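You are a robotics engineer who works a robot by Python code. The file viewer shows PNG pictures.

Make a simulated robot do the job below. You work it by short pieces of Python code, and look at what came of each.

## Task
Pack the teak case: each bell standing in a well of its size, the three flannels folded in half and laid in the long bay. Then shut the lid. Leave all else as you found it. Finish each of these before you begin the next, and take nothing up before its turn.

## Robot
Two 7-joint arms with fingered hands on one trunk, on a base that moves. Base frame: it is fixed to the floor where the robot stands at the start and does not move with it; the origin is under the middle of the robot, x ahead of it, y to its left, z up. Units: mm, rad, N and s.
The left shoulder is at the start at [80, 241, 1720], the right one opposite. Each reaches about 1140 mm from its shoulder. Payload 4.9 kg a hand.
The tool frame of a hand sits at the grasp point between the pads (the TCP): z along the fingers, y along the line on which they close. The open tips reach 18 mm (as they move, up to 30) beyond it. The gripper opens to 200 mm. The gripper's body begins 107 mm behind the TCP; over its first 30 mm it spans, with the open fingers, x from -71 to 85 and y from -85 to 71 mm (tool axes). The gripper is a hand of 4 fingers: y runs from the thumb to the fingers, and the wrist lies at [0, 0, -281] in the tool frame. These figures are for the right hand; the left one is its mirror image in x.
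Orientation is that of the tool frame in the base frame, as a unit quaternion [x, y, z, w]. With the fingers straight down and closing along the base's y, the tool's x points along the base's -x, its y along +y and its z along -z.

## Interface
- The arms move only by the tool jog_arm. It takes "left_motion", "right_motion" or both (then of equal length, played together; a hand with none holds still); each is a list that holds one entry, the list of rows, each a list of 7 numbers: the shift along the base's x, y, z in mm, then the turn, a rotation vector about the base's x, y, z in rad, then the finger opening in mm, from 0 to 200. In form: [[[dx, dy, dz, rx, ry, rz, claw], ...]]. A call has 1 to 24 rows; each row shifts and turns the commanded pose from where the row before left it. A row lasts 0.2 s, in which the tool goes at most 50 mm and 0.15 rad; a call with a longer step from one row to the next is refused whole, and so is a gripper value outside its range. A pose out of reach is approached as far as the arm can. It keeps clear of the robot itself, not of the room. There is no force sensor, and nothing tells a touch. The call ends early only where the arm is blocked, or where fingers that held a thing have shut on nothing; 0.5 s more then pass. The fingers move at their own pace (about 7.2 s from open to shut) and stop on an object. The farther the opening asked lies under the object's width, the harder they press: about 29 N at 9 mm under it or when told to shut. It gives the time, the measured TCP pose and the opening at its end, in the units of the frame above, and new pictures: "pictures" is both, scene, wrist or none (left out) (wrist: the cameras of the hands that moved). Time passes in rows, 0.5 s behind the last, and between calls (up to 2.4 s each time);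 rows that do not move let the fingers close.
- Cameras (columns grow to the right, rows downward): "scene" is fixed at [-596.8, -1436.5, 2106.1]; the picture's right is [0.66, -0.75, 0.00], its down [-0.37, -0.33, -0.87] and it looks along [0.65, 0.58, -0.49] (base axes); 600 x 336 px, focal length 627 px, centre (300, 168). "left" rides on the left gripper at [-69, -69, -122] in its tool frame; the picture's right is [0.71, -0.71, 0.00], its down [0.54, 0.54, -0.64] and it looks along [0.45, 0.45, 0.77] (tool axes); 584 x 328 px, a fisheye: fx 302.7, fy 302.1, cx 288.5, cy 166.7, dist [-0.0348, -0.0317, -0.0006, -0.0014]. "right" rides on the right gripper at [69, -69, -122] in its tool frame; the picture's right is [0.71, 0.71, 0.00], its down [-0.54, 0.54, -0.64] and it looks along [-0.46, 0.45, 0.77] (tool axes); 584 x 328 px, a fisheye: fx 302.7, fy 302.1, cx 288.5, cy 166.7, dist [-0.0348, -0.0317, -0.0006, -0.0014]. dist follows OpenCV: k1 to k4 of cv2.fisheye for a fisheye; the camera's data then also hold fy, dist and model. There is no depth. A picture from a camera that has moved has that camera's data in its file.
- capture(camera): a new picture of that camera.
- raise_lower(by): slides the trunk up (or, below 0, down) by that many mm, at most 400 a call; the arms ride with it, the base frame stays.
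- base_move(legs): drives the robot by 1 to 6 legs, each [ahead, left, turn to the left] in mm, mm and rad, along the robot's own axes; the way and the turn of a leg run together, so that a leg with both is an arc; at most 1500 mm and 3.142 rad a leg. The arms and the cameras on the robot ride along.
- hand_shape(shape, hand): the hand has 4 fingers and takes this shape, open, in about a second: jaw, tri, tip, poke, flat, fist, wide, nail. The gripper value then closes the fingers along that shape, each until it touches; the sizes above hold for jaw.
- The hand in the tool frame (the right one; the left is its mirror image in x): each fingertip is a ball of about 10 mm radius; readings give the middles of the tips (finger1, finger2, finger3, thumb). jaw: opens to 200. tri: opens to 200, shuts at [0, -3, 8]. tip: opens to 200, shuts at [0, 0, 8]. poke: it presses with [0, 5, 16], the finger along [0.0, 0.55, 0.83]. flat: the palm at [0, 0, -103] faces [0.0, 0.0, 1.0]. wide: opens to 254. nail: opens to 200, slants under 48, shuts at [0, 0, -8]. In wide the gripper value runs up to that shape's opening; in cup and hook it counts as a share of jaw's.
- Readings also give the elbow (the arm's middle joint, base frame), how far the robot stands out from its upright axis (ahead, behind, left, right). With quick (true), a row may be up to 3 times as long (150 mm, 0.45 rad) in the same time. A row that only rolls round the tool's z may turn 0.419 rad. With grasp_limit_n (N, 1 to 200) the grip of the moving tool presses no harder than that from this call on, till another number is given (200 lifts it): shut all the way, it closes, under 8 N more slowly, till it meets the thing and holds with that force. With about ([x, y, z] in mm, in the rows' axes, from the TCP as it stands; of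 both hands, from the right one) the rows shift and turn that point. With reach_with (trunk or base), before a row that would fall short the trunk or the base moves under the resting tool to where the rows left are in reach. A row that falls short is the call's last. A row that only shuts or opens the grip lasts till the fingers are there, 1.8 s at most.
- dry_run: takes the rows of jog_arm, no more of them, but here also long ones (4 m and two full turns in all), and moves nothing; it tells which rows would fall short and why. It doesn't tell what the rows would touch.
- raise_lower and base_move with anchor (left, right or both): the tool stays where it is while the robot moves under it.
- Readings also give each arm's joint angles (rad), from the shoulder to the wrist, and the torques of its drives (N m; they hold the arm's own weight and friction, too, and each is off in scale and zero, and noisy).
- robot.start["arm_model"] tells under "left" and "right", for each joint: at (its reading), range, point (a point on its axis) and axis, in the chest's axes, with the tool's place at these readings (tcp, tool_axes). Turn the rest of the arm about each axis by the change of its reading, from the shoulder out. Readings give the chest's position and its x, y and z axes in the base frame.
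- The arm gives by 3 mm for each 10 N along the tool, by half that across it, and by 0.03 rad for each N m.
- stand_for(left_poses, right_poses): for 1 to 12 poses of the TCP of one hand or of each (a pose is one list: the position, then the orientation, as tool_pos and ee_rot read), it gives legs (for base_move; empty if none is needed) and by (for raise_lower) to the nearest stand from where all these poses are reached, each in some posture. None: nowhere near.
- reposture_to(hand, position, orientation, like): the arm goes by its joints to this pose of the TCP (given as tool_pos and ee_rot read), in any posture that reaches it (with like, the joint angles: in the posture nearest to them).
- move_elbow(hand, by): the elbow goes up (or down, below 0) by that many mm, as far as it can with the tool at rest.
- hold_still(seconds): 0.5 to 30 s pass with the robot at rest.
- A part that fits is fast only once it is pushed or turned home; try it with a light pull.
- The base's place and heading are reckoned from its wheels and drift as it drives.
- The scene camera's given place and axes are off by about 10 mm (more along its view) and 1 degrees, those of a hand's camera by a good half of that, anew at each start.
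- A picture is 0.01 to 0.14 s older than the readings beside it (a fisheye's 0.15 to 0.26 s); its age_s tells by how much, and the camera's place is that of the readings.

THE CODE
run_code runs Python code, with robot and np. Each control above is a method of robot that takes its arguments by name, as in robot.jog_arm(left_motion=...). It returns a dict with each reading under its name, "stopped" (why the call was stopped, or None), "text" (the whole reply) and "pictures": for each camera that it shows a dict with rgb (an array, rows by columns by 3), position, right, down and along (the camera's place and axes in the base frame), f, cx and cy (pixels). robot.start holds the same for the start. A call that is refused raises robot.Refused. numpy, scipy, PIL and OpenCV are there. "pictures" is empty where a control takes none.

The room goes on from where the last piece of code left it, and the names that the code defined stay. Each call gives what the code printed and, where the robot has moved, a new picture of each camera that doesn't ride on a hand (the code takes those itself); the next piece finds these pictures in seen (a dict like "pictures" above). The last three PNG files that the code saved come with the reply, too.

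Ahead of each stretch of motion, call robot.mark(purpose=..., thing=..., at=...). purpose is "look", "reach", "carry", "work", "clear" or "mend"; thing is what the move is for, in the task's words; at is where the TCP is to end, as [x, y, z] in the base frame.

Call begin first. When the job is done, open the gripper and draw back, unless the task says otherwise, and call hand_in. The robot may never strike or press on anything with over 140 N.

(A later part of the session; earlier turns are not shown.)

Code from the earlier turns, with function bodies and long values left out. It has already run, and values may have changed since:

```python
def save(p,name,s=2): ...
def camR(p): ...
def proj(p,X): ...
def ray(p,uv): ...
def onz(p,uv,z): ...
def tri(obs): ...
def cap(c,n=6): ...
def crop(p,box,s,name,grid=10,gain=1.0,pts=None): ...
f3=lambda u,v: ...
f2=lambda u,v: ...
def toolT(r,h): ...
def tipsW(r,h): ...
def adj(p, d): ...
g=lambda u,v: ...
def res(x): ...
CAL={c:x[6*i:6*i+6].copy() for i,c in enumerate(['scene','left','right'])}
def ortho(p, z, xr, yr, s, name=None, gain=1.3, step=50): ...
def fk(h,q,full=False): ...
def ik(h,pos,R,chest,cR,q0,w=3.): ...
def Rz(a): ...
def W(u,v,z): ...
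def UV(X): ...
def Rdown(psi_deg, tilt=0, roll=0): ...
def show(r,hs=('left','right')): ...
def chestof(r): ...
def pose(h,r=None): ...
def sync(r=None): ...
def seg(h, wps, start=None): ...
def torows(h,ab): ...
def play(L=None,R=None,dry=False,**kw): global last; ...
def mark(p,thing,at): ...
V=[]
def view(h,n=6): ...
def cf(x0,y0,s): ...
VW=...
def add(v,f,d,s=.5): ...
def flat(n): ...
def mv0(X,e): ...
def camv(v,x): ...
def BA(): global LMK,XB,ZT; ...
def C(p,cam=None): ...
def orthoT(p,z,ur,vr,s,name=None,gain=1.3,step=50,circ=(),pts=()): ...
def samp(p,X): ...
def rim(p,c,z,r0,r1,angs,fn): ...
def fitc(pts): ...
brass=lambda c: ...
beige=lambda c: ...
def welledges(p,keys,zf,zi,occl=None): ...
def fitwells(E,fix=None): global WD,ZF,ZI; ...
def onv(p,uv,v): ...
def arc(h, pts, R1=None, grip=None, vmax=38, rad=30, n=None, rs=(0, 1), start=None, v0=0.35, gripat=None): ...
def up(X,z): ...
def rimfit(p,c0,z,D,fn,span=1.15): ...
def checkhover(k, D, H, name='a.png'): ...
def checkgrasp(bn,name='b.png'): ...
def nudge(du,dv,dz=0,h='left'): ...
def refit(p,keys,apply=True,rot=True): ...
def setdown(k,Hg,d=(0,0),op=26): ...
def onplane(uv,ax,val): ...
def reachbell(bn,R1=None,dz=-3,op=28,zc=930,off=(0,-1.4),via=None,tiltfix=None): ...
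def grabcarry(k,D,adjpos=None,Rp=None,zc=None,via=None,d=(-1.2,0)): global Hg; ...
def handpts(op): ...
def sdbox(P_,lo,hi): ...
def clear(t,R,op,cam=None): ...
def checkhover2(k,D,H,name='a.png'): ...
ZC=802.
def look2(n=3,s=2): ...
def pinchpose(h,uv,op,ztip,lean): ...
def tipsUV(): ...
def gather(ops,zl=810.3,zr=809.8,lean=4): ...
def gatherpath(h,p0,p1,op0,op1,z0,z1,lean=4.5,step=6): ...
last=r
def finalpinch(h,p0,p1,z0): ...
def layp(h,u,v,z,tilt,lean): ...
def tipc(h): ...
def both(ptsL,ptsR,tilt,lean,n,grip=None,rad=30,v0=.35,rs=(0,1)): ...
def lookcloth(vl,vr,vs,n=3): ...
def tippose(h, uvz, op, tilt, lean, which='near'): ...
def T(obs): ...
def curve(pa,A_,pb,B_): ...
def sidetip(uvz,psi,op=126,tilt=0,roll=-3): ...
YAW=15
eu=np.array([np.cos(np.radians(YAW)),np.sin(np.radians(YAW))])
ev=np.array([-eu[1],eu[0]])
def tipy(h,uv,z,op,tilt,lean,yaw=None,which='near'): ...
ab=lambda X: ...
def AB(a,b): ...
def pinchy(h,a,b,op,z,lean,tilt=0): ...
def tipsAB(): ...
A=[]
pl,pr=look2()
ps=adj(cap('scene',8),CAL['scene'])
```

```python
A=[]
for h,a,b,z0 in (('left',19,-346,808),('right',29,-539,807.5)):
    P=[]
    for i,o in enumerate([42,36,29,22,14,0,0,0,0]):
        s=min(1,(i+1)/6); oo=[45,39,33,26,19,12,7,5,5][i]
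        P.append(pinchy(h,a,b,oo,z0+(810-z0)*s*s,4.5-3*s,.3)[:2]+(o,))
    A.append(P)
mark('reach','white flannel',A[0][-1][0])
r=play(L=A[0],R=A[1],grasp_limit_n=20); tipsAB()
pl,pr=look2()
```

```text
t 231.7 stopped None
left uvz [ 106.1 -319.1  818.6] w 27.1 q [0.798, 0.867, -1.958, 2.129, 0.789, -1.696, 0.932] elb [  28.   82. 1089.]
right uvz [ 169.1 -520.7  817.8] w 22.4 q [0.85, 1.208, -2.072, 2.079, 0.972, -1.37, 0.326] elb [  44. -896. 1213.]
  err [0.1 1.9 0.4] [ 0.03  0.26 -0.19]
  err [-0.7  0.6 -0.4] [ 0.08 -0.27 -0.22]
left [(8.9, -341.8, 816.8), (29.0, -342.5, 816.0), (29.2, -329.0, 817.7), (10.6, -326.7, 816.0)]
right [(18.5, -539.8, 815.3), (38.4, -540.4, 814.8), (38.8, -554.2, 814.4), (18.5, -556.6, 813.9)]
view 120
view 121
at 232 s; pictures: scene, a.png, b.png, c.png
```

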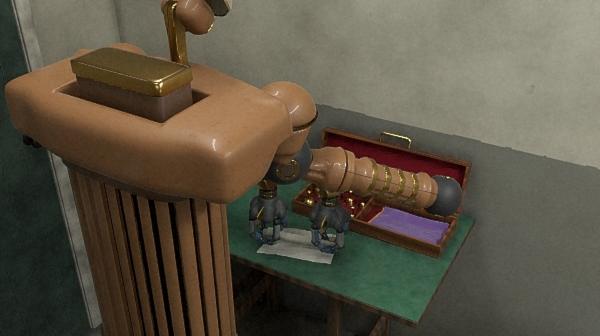

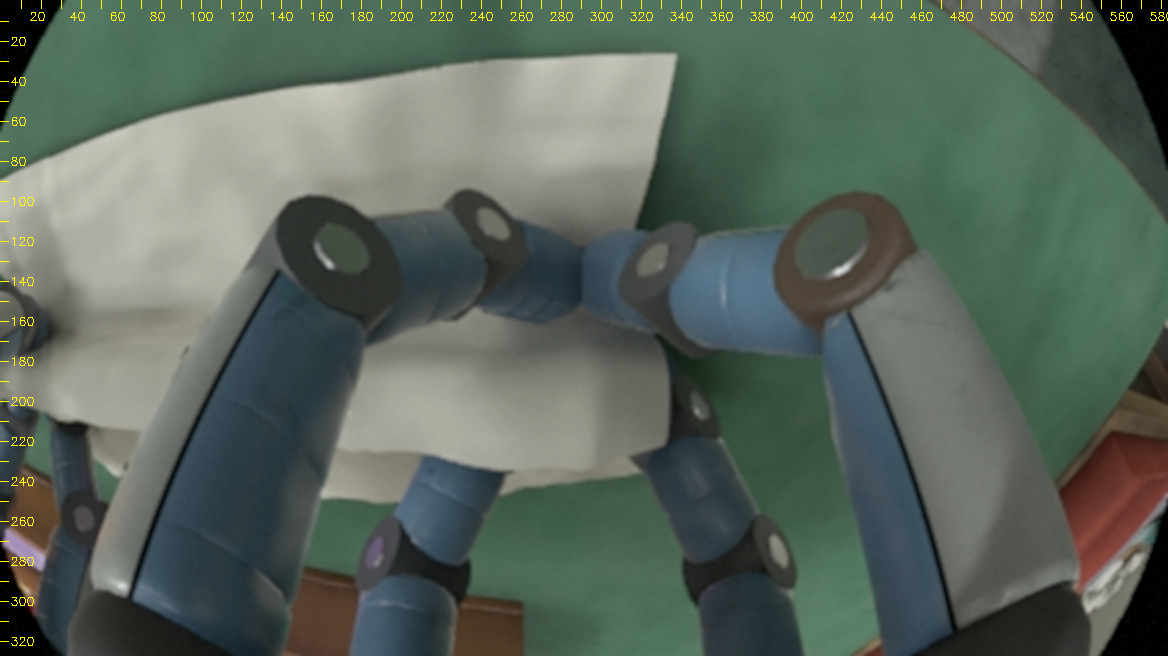

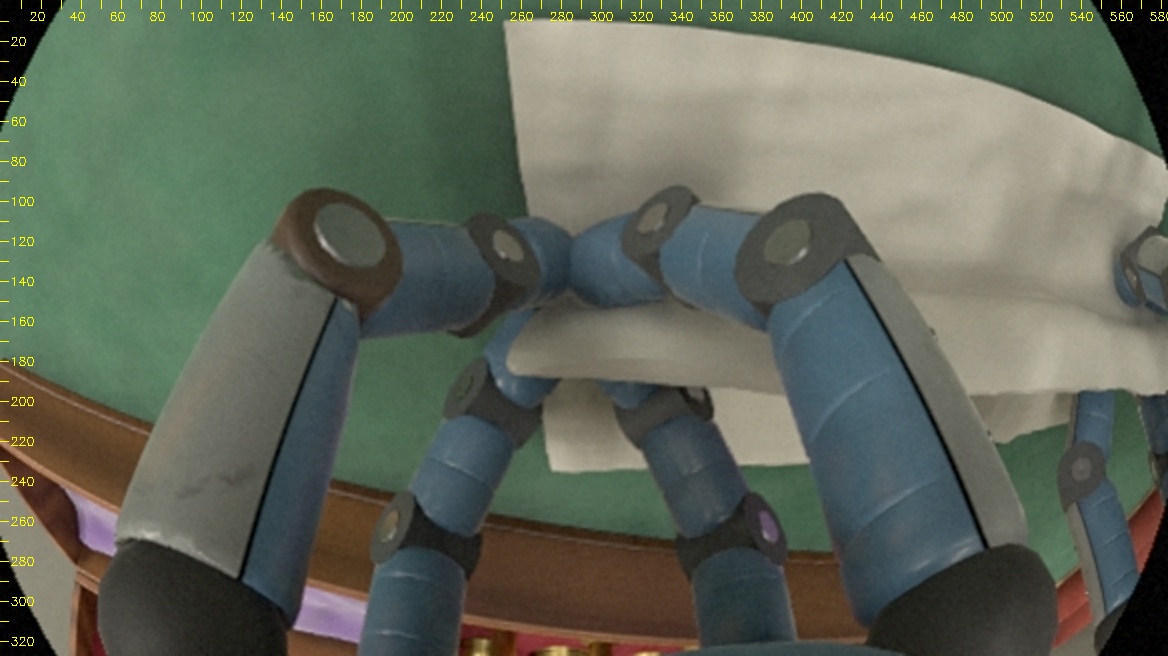

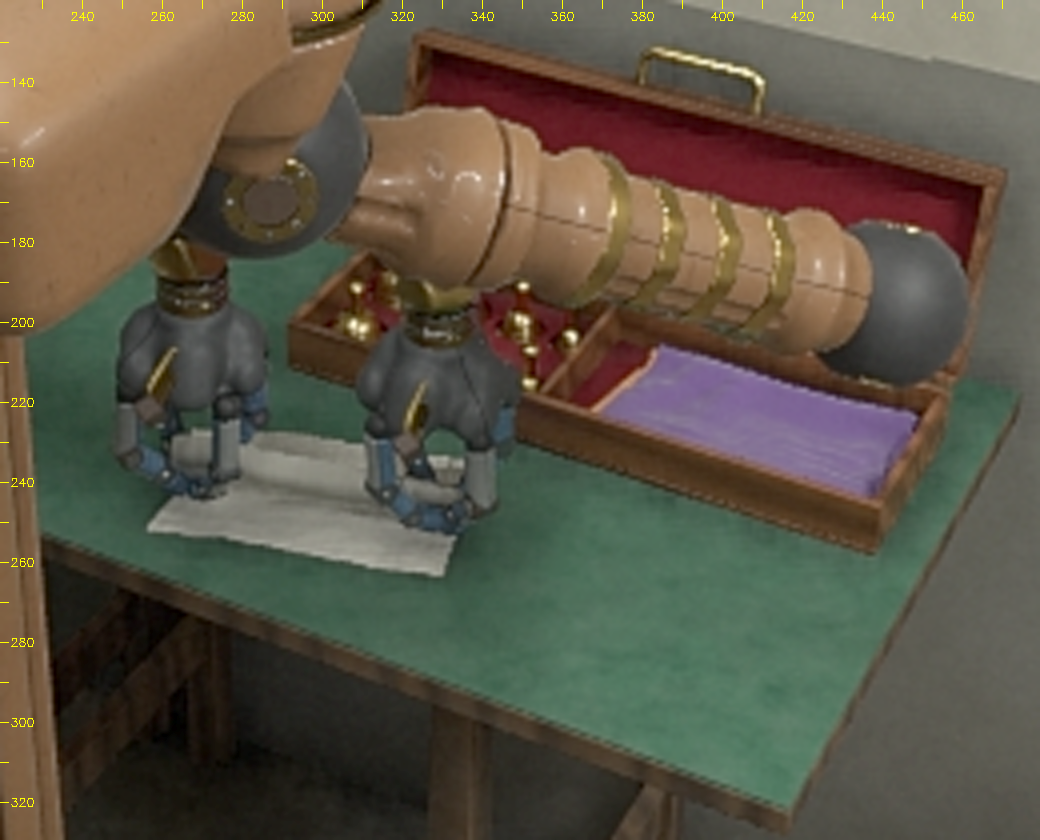

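```python
for uv in [(338,26),(290,28),(240,31),(300,238),(255,246)]: print('L',uv,ab(UV(onz(pl,uv,ZC))))
for uv in [(251,9),(320,12),(275,235),(330,235)]: print('R',uv,ab(UV(onz(pr,uv,ZC))))
L,R=both([(107,-319.5,870),(150,-345,924)],[(168,-520.5,870),(166,-552,924)],4,2,n=8,rs=(.3,1))
print([round(float(np.linalg.norm(a[0]-b[0]))) for a,b in zip(L,R)])
mark('carry','white flannel',L[-1][0])
r=play(L=L,R=R); tipsUV()
pl,pr=look2()
```

```text
L (338, 26) (-41.7, -312.1, 802.0)
L (290, 28) (-40.2, -332.9, 802.0)
L (240, 31) (-39.6, -354.4, 802.0)
L (300, 238) (104.5, -325.4, 802.0)
L (255, 246) (113.5, -358.4, 802.0)
R (251, 9) (-42.3, -563.5, 802.0)
R (320, 12) (-40.6, -533.0, 802.0)
R (275, 235) (119.8, -558.8, 802.0)
R (330, 235) (119.0, -517.0, 802.0)
[210, 210, 210, 208, 206, 206, 206, 207]
t 233.8 stopped None
left uvz [ 149.5 -343.6  932. ] w 27.1 q [0.6, 1.129, -1.782, 2.206, 1.025, -1.71, 0.855] elb [ 123.   62. 1191.]
right uvz [ 164.8 -551.8  931.7] w 22.4 q [0.96, 1.295, -1.908, 2.295, 1.063, -1.531, 0.593] elb [  21. -937. 1255.]
  err [-0.3  1.7  0. ] [-0.14  0.11 -0.26]
  err [-0.6 -0.2 -0.3] [ 0.2  -0.06 -0.12]
left [[138.7, -349.6, 929.5], [158.9, -350.3, 930.0], [158.9, -336.9, 931.7], [139.2, -333.0, 929.1]]
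right [[155.4, -545.3, 928.7], [174.8, -545.4, 929.3], [175.3, -559.2, 929.0], [155.1, -561.7, 927.2]]
view 122
view 123
at 235 s; pictures: scene, a.png, b.png, c.png
```

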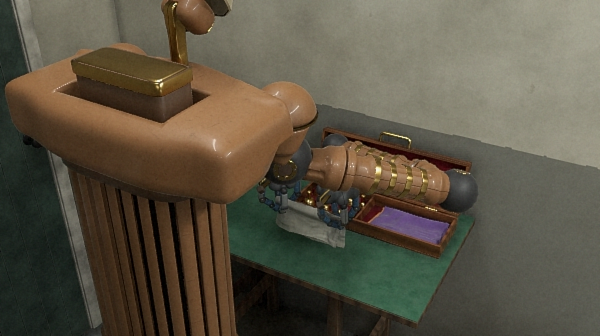

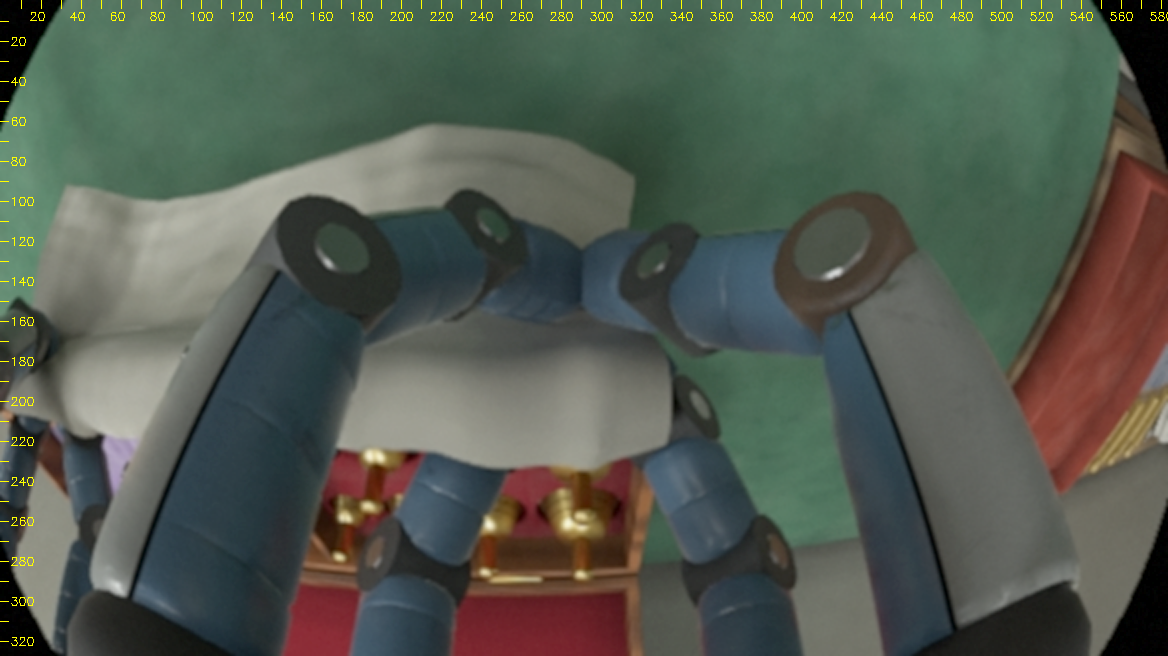

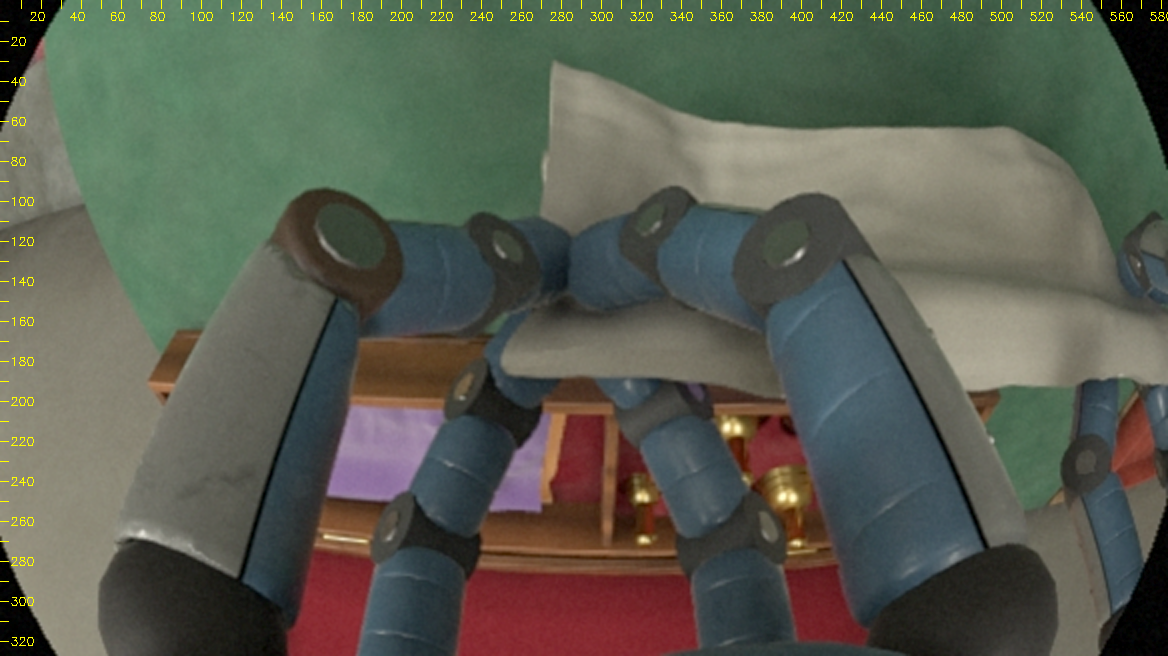

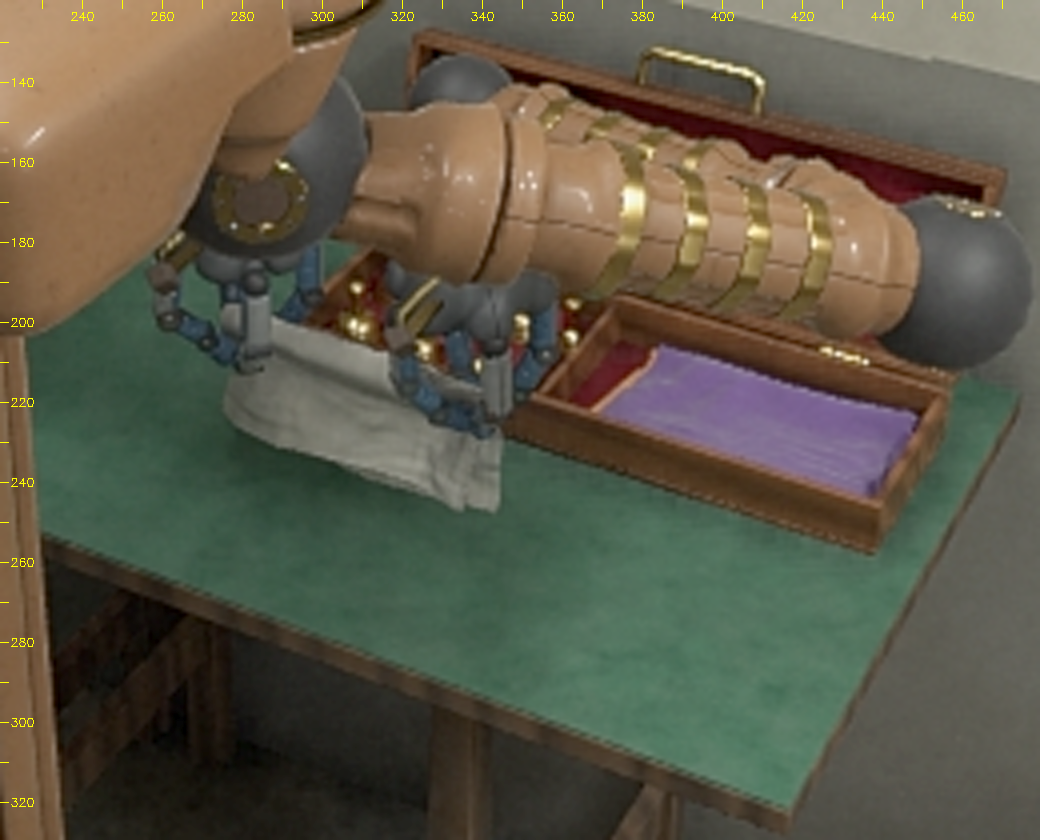

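```python
for h,p in (('left',(425,-586,847)),('right',(426,-787,848))):
    X,R_=layp(h,*p,4,4); print(h,clear(X,R_,27,h),clear(X,R_,42,h))
L,R=both([(250,-584,921),(333,-584,906)],[(250,-789,921),(333,-789,906)],4,2,n=14,rad=60)
print([round(float(np.linalg.norm(a[0]-b[0]))) for a,b in zip(L,R)])
mark('carry','white flannel',layp('left',425,-586,847,4,4)[0])
r=play(L=L,R=R); tipsUV()
pl,pr=look2()
```

```text
left {'wall': 109.5, 'lid': 25.6, 'left': 233.4, 'front': 62.7, 'back': 18.4, 'right': 188.6, 'div': 10.2} {'wall': 106.8, 'lid': 21.3, 'left': 230.8, 'front': 59.6, 'back': 14.5, 'right': 185.9, 'div': 7.0}
right {'wall': 108.5, 'lid': 25.0, 'left': 423.8, 'front': 64.1, 'back': 18.0, 'right': 9.3, 'div': 187.1} {'wall': 105.8, 'lid': 20.7, 'left': 421.1, 'front': 60.9, 'back': 14.2, 'right': 6.3, 'div': 184.5}
[207, 207, 207, 206, 206, 206, 206, 205, 205, 205, 205, 204, 204, 204]
t 238.7 stopped None
left uvz [ 332.6 -582.4  913.6] w 27.1 q [-0.056, 1.194, -1.492, 1.271, 1.11, -1.545, 0.557] elb [ 177. -196. 1229.]
right uvz [ 332.2 -787.5  913.7] w 22.4 q [1.129, 1.4, -1.85, 1.765, 1.267, -1.299, -0.101] elb [ -33. -989. 1303.]
  err [-0.2  1.8 -0.4] [ 0.01  0.06 -0.25]
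  err [-0.5  1.1 -0.3] [ 0.12  0.08 -0.12]
left [[321.8, -588.5, 911.0], [341.9, -589.2, 911.6], [341.9, -575.7, 913.4], [322.3, -571.9, 910.8]]
right [[322.8, -781.1, 910.7], [342.2, -781.1, 911.3], [342.7, -795.0, 911.0], [322.4, -797.4, 909.2]]
view 124
view 125
at 239 s; pictures: scene, a.png, b.png, c.png
```

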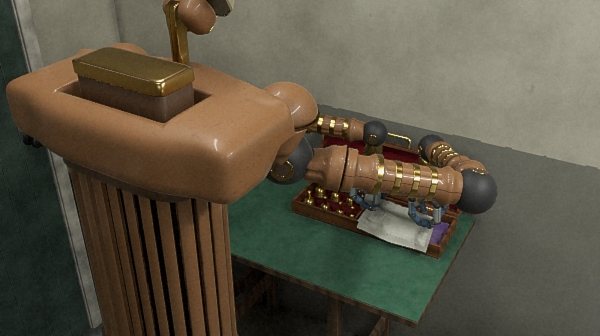

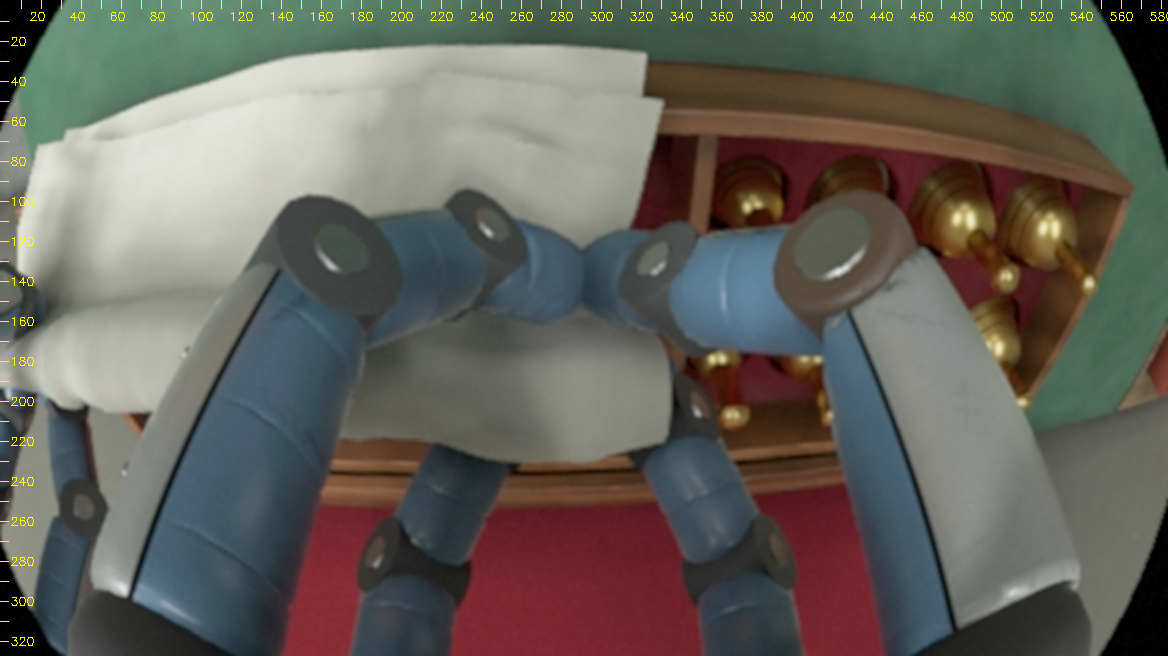

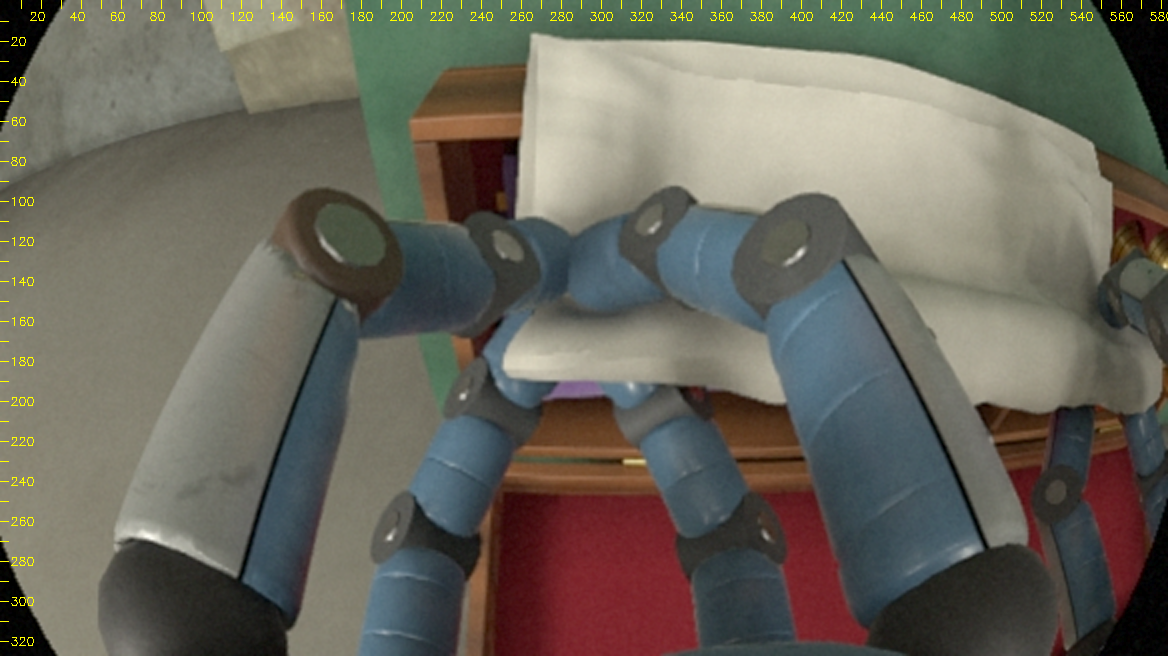

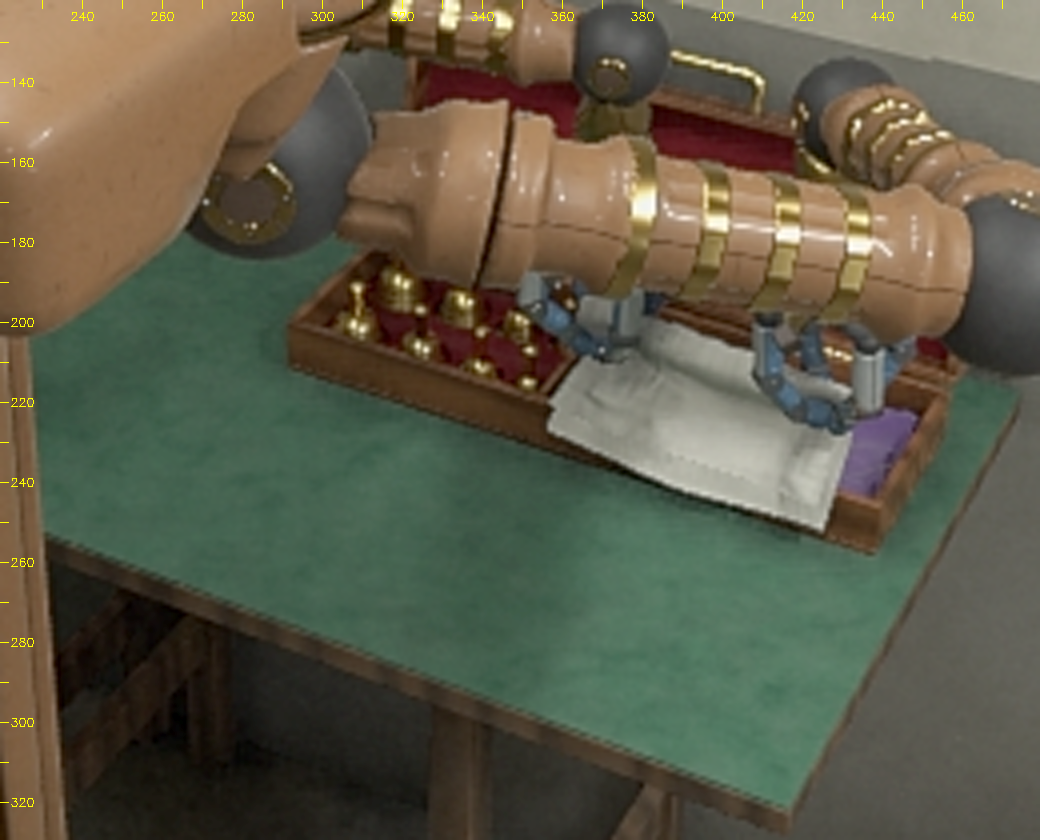

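```python
L,R=both([(375,-585,892),(409,-586,871),(426,-586,847)],[(376,-789,892),(410,-789,871),(427,-788,848)],4,4,n=10,v0=.5)
r=play(L=L,R=R); tipsUV()
pl,pr=look2()
```

```text
t 241.9 stopped None
left uvz [ 425.3 -585.4  854.7] w 27.1 q [-0.269, 1.206, -1.454, 0.707, 1.147, -1.391, 0.241] elb [ 155. -282. 1235.]
right uvz [ 426.1 -786.4  855.4] w 22.4 q [0.911, 1.326, -1.841, 1.4, 1.262, -1.239, -0.222] elb [  41. -927. 1271.]
  err [-0.4  1.1 -0.3] [ 0.03  0.34 -0.31]
  err [-0.6  0.9 -0.6] [ 0.24 -0.04  0.06]
left [[414.5, -591.4, 852.0], [434.6, -592.1, 852.4], [434.6, -578.7, 854.7], [415.0, -574.8, 852.3]]
right [[416.7, -780.1, 852.2], [436.0, -780.1, 852.8], [436.5, -793.9, 852.9], [416.3, -796.5, 851.2]]
view 126
view 127
at 242 s; pictures: scene, a.png, b.png, c.png
```

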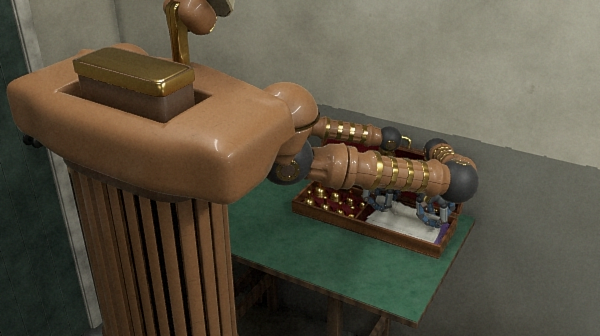

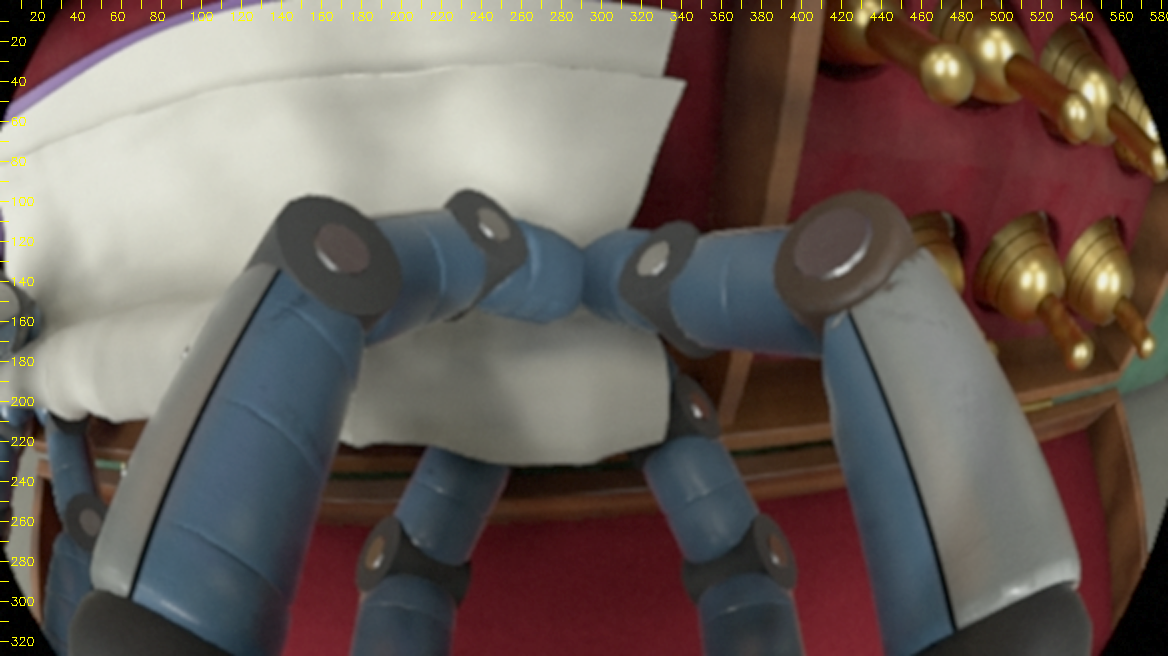

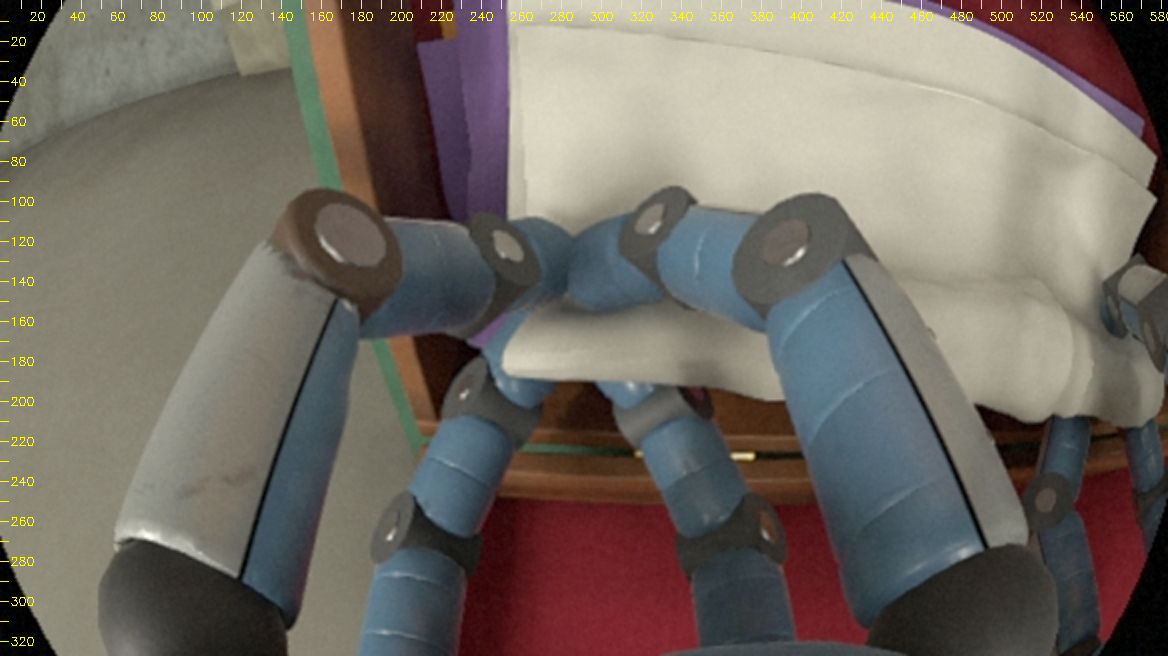

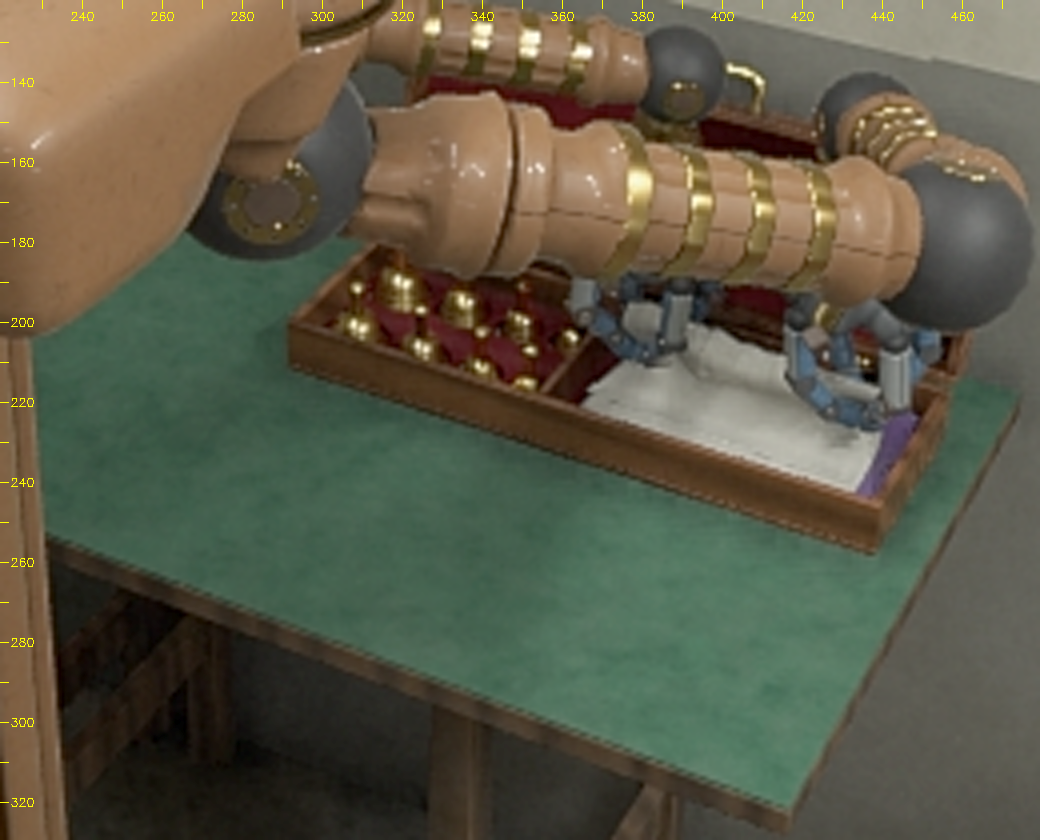

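```python
A=[]
for h in ('left','right'):
    dv=-1 if h=='left' else 1
    A.append(seg(h,[(nudge(4,dv,1,h),None,38,4),(None,None,38,2),(nudge(5,dv,28,h),None,38,3,'i')]))
mark('clear','white flannel',A[0][-1][0])
r=play(L=A[0],R=A[1]); tipsUV()
pl,pr=look2()
```

```text
t 244.1 stopped None
left uvz [ 430.5 -585.8  882.9] w 38.3 q [-0.251, 1.232, -1.436, 0.744, 1.145, -1.431, 0.248] elb [ 161. -276. 1246.]
right uvz [ 430.9 -786.2  883.3] w 38.3 q [0.915, 1.353, -1.81, 1.419, 1.279, -1.276, -0.222] elb [  42. -930. 1283.]
  err [-0.3  1.8 -0.1] [-0.07  0.29 -0.31]
  err [-0.6  0.1 -0.7] [ 0.1  -0.12 -0.08]
left [[410.4, -605.0, 871.8], [451.0, -606.4, 874.0], [451.7, -564.7, 878.0], [410.7, -563.2, 874.1]]
right [[410.8, -766.1, 872.3], [452.2, -766.1, 875.2], [451.6, -807.0, 877.3], [410.8, -807.3, 875.5]]
view 128
view 129
at 244 s; pictures: scene, a.png, b.png, c.png
```

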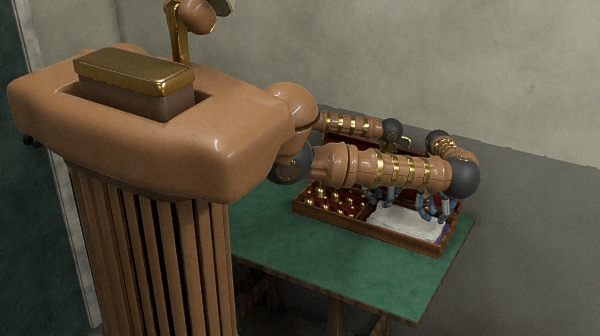

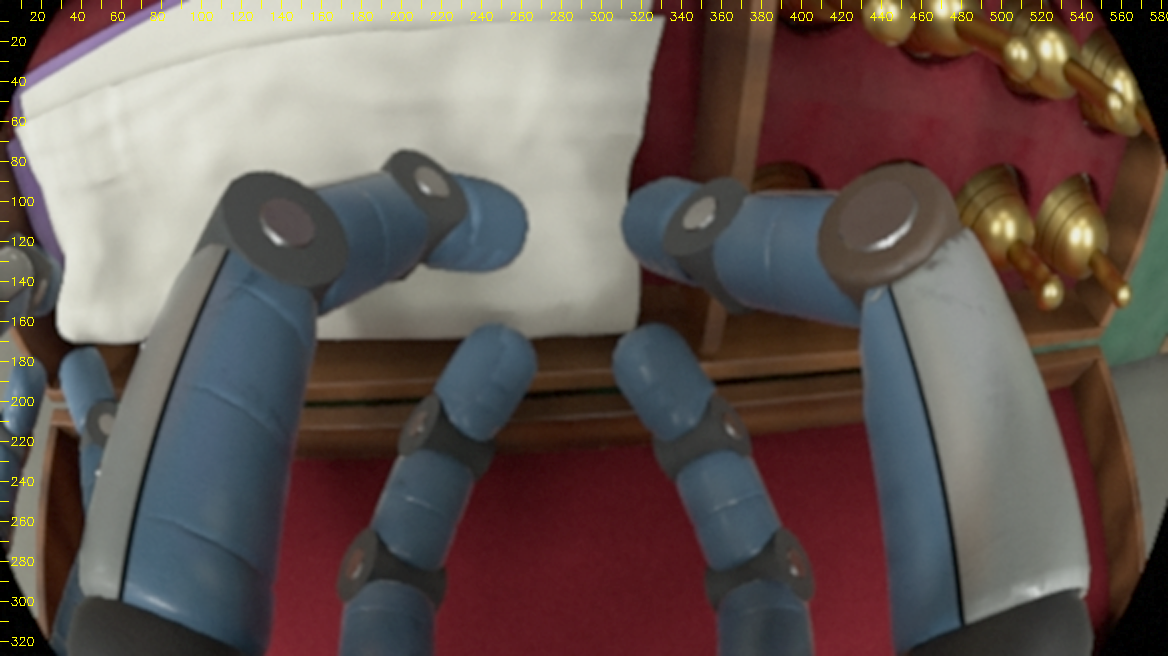

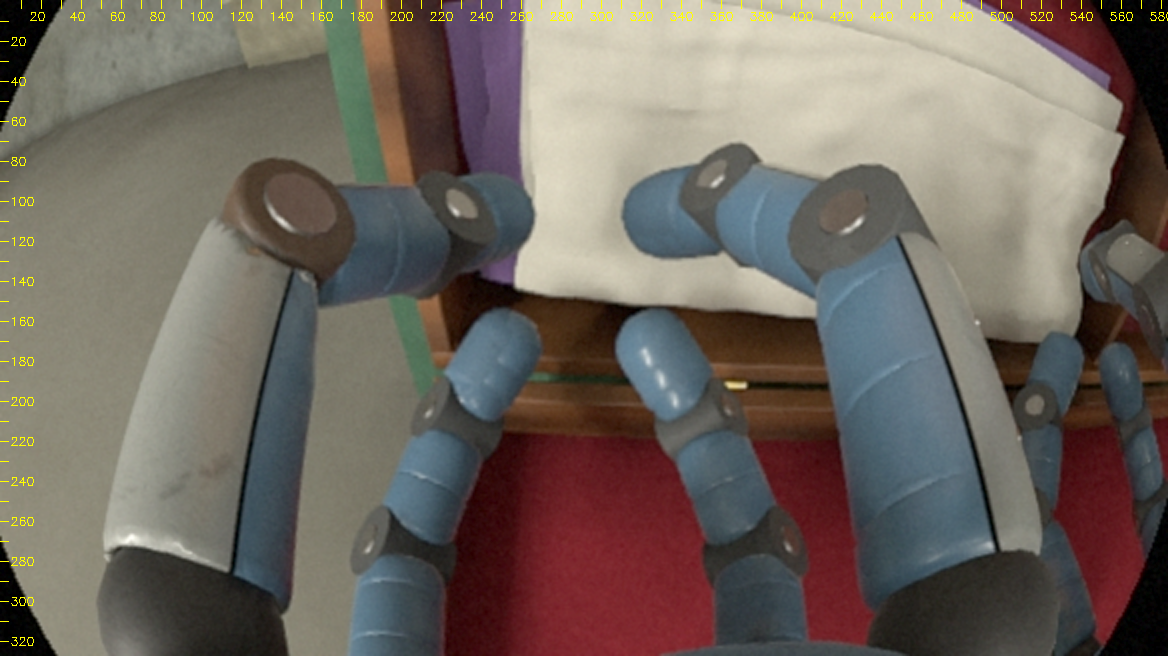

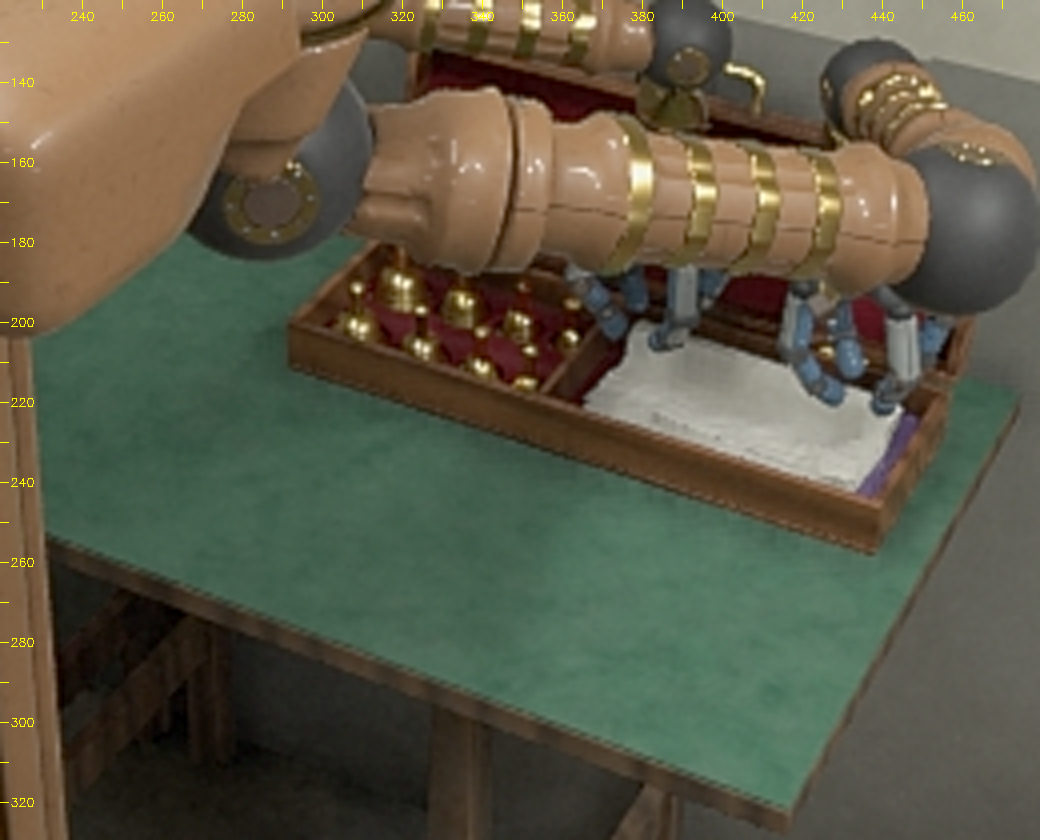

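```python
ps=adj(cap('scene',8),CAL['scene'])
print('top left'); T([(pl,(331,9)),(pr,(561.5,66))])
print('bottom left',UV(onz(pr,(560,50),814)).round(1))
print('top right',UV(onz(pl,(8,65),819)).round(1),'bottom right',UV(onz(pl,(10,48),816)).round(1))
print('fold left'); T([(pl,(318,164)),(pr,(538,166))])
print('fold right'); T([(pl,(33,169)),(pr,(258,144))])
crop(pl,(0,20,80,180),6,'a.png',gain=1.0); crop(pr,(490,20,584,180),6,'b.png',gain=1.0)
for i,p in enumerate(V[:30]): print(i,p.get('cam',''),UV(p['position']).round(0), end=' | ')
```

```text
top left
[ 372.5 -554.4  814.6] [[0.0, -1.8], [-0.1, 1.2]]
bottom left [ 356.8 -562.4  814. ]
top right [ 362.7 -811.   819. ] bottom right [ 348.5 -805.8  816. ]
fold left
[ 468.5 -561.7  842.7] [[-0.3, -3.1], [-0.0, 2.3]]
fold right
[ 463.9 -811.7  837.2] [[-0.0, -0.1], [-0.0, 0.1]]
0 left [ 202. -238. 1153.] | 1 left [ 217. -231. 1048.] | 2 left [ 218. -232. 1047.] | 3 left [ 217. -233.  978.] | 4 left [ 217. -233.  978.] | 5 left [ 341. -396. 1004.] | 6 left [ 342. -397.  986.] | 7 left [ 229. -125.  973.] | 8 left [ 343. -455. 1000.] | 9 left [ 342. -455.  982.] | 10 left [ 315. -242.  970.] | 11 left [ 344. -506.  996.] | 12 left [ 342. -505.  979.] | 13 left [ 329. -177.  982.] | 14 left [ 342. -331. 1008.] | 15 left [ 343. -336.  990.] | 16 left [345. -47. 982.] | 17 left [ 258. -335. 1008.] | 18 left [ 255. -334.  989.] | 19 left [ 421. -190.  978.] | 20 left [ 257. -401. 1004.] | 21 left [ 258. -400.  986.] | 22 left [420. -53. 964.] | 23 left [420. -54. 964.] | 24 left [ 245. -461.  989.] | 25 left [ 245. -461.  972.] | 26 left [ 381. -172.  952.] | 27 left [ 381. -172.  952.] | 28 left [ 248. -459.  976.] | 29 left [ 248. -456.  961.] |
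at 244 s; pictures: a.png, b.png
```

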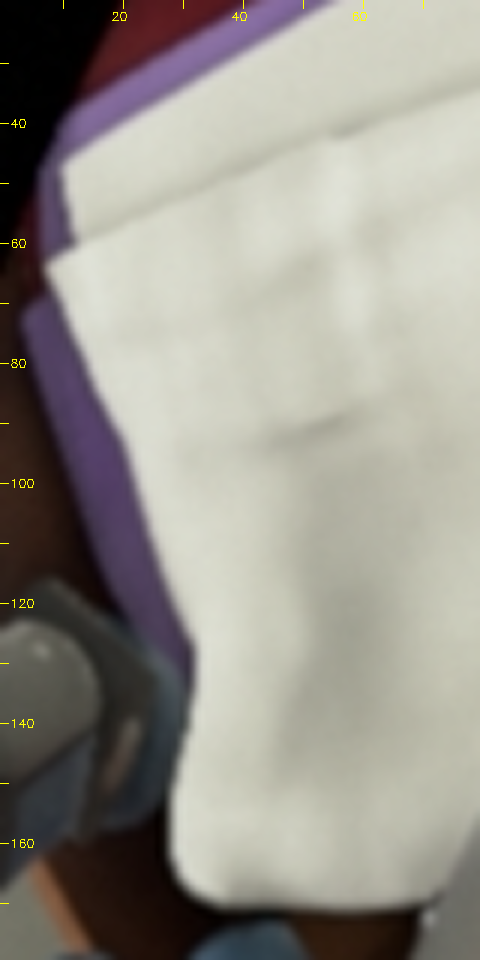

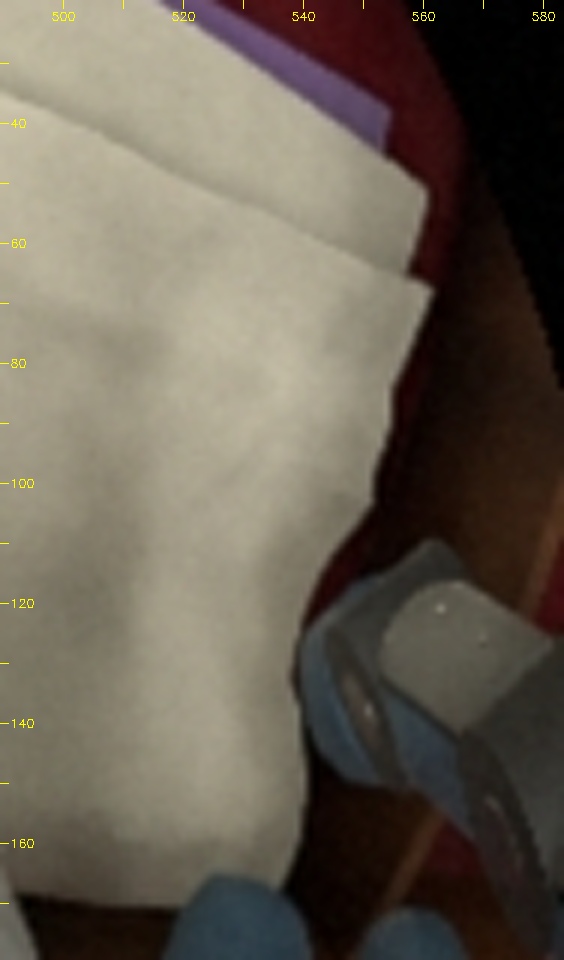

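```python
print(list(VW.keys()))
S0=camv('S',XB); R1v=camv('R1',XB)
crop(S0,(310,115,480,260),7,'a.png',gain=1.3)
crop(R1v,(0,0,584,328),2,'b.png',gain=1.3)
print(UV(R1v['position']),UV(S0['position']))
crop(C(V[0]),(0,0,584,328),2,'c.png',gain=1.3)
```

```text
['S', 'L0', 'R0', 'L1', 'R1', 'V0', 'V2', 'V3', 'V5', 'V7']
[  81.631 -913.349 1245.129] [-1298.092 -1262.894  2102.125]
at 244 s; pictures: a.png, b.png, c.png
```

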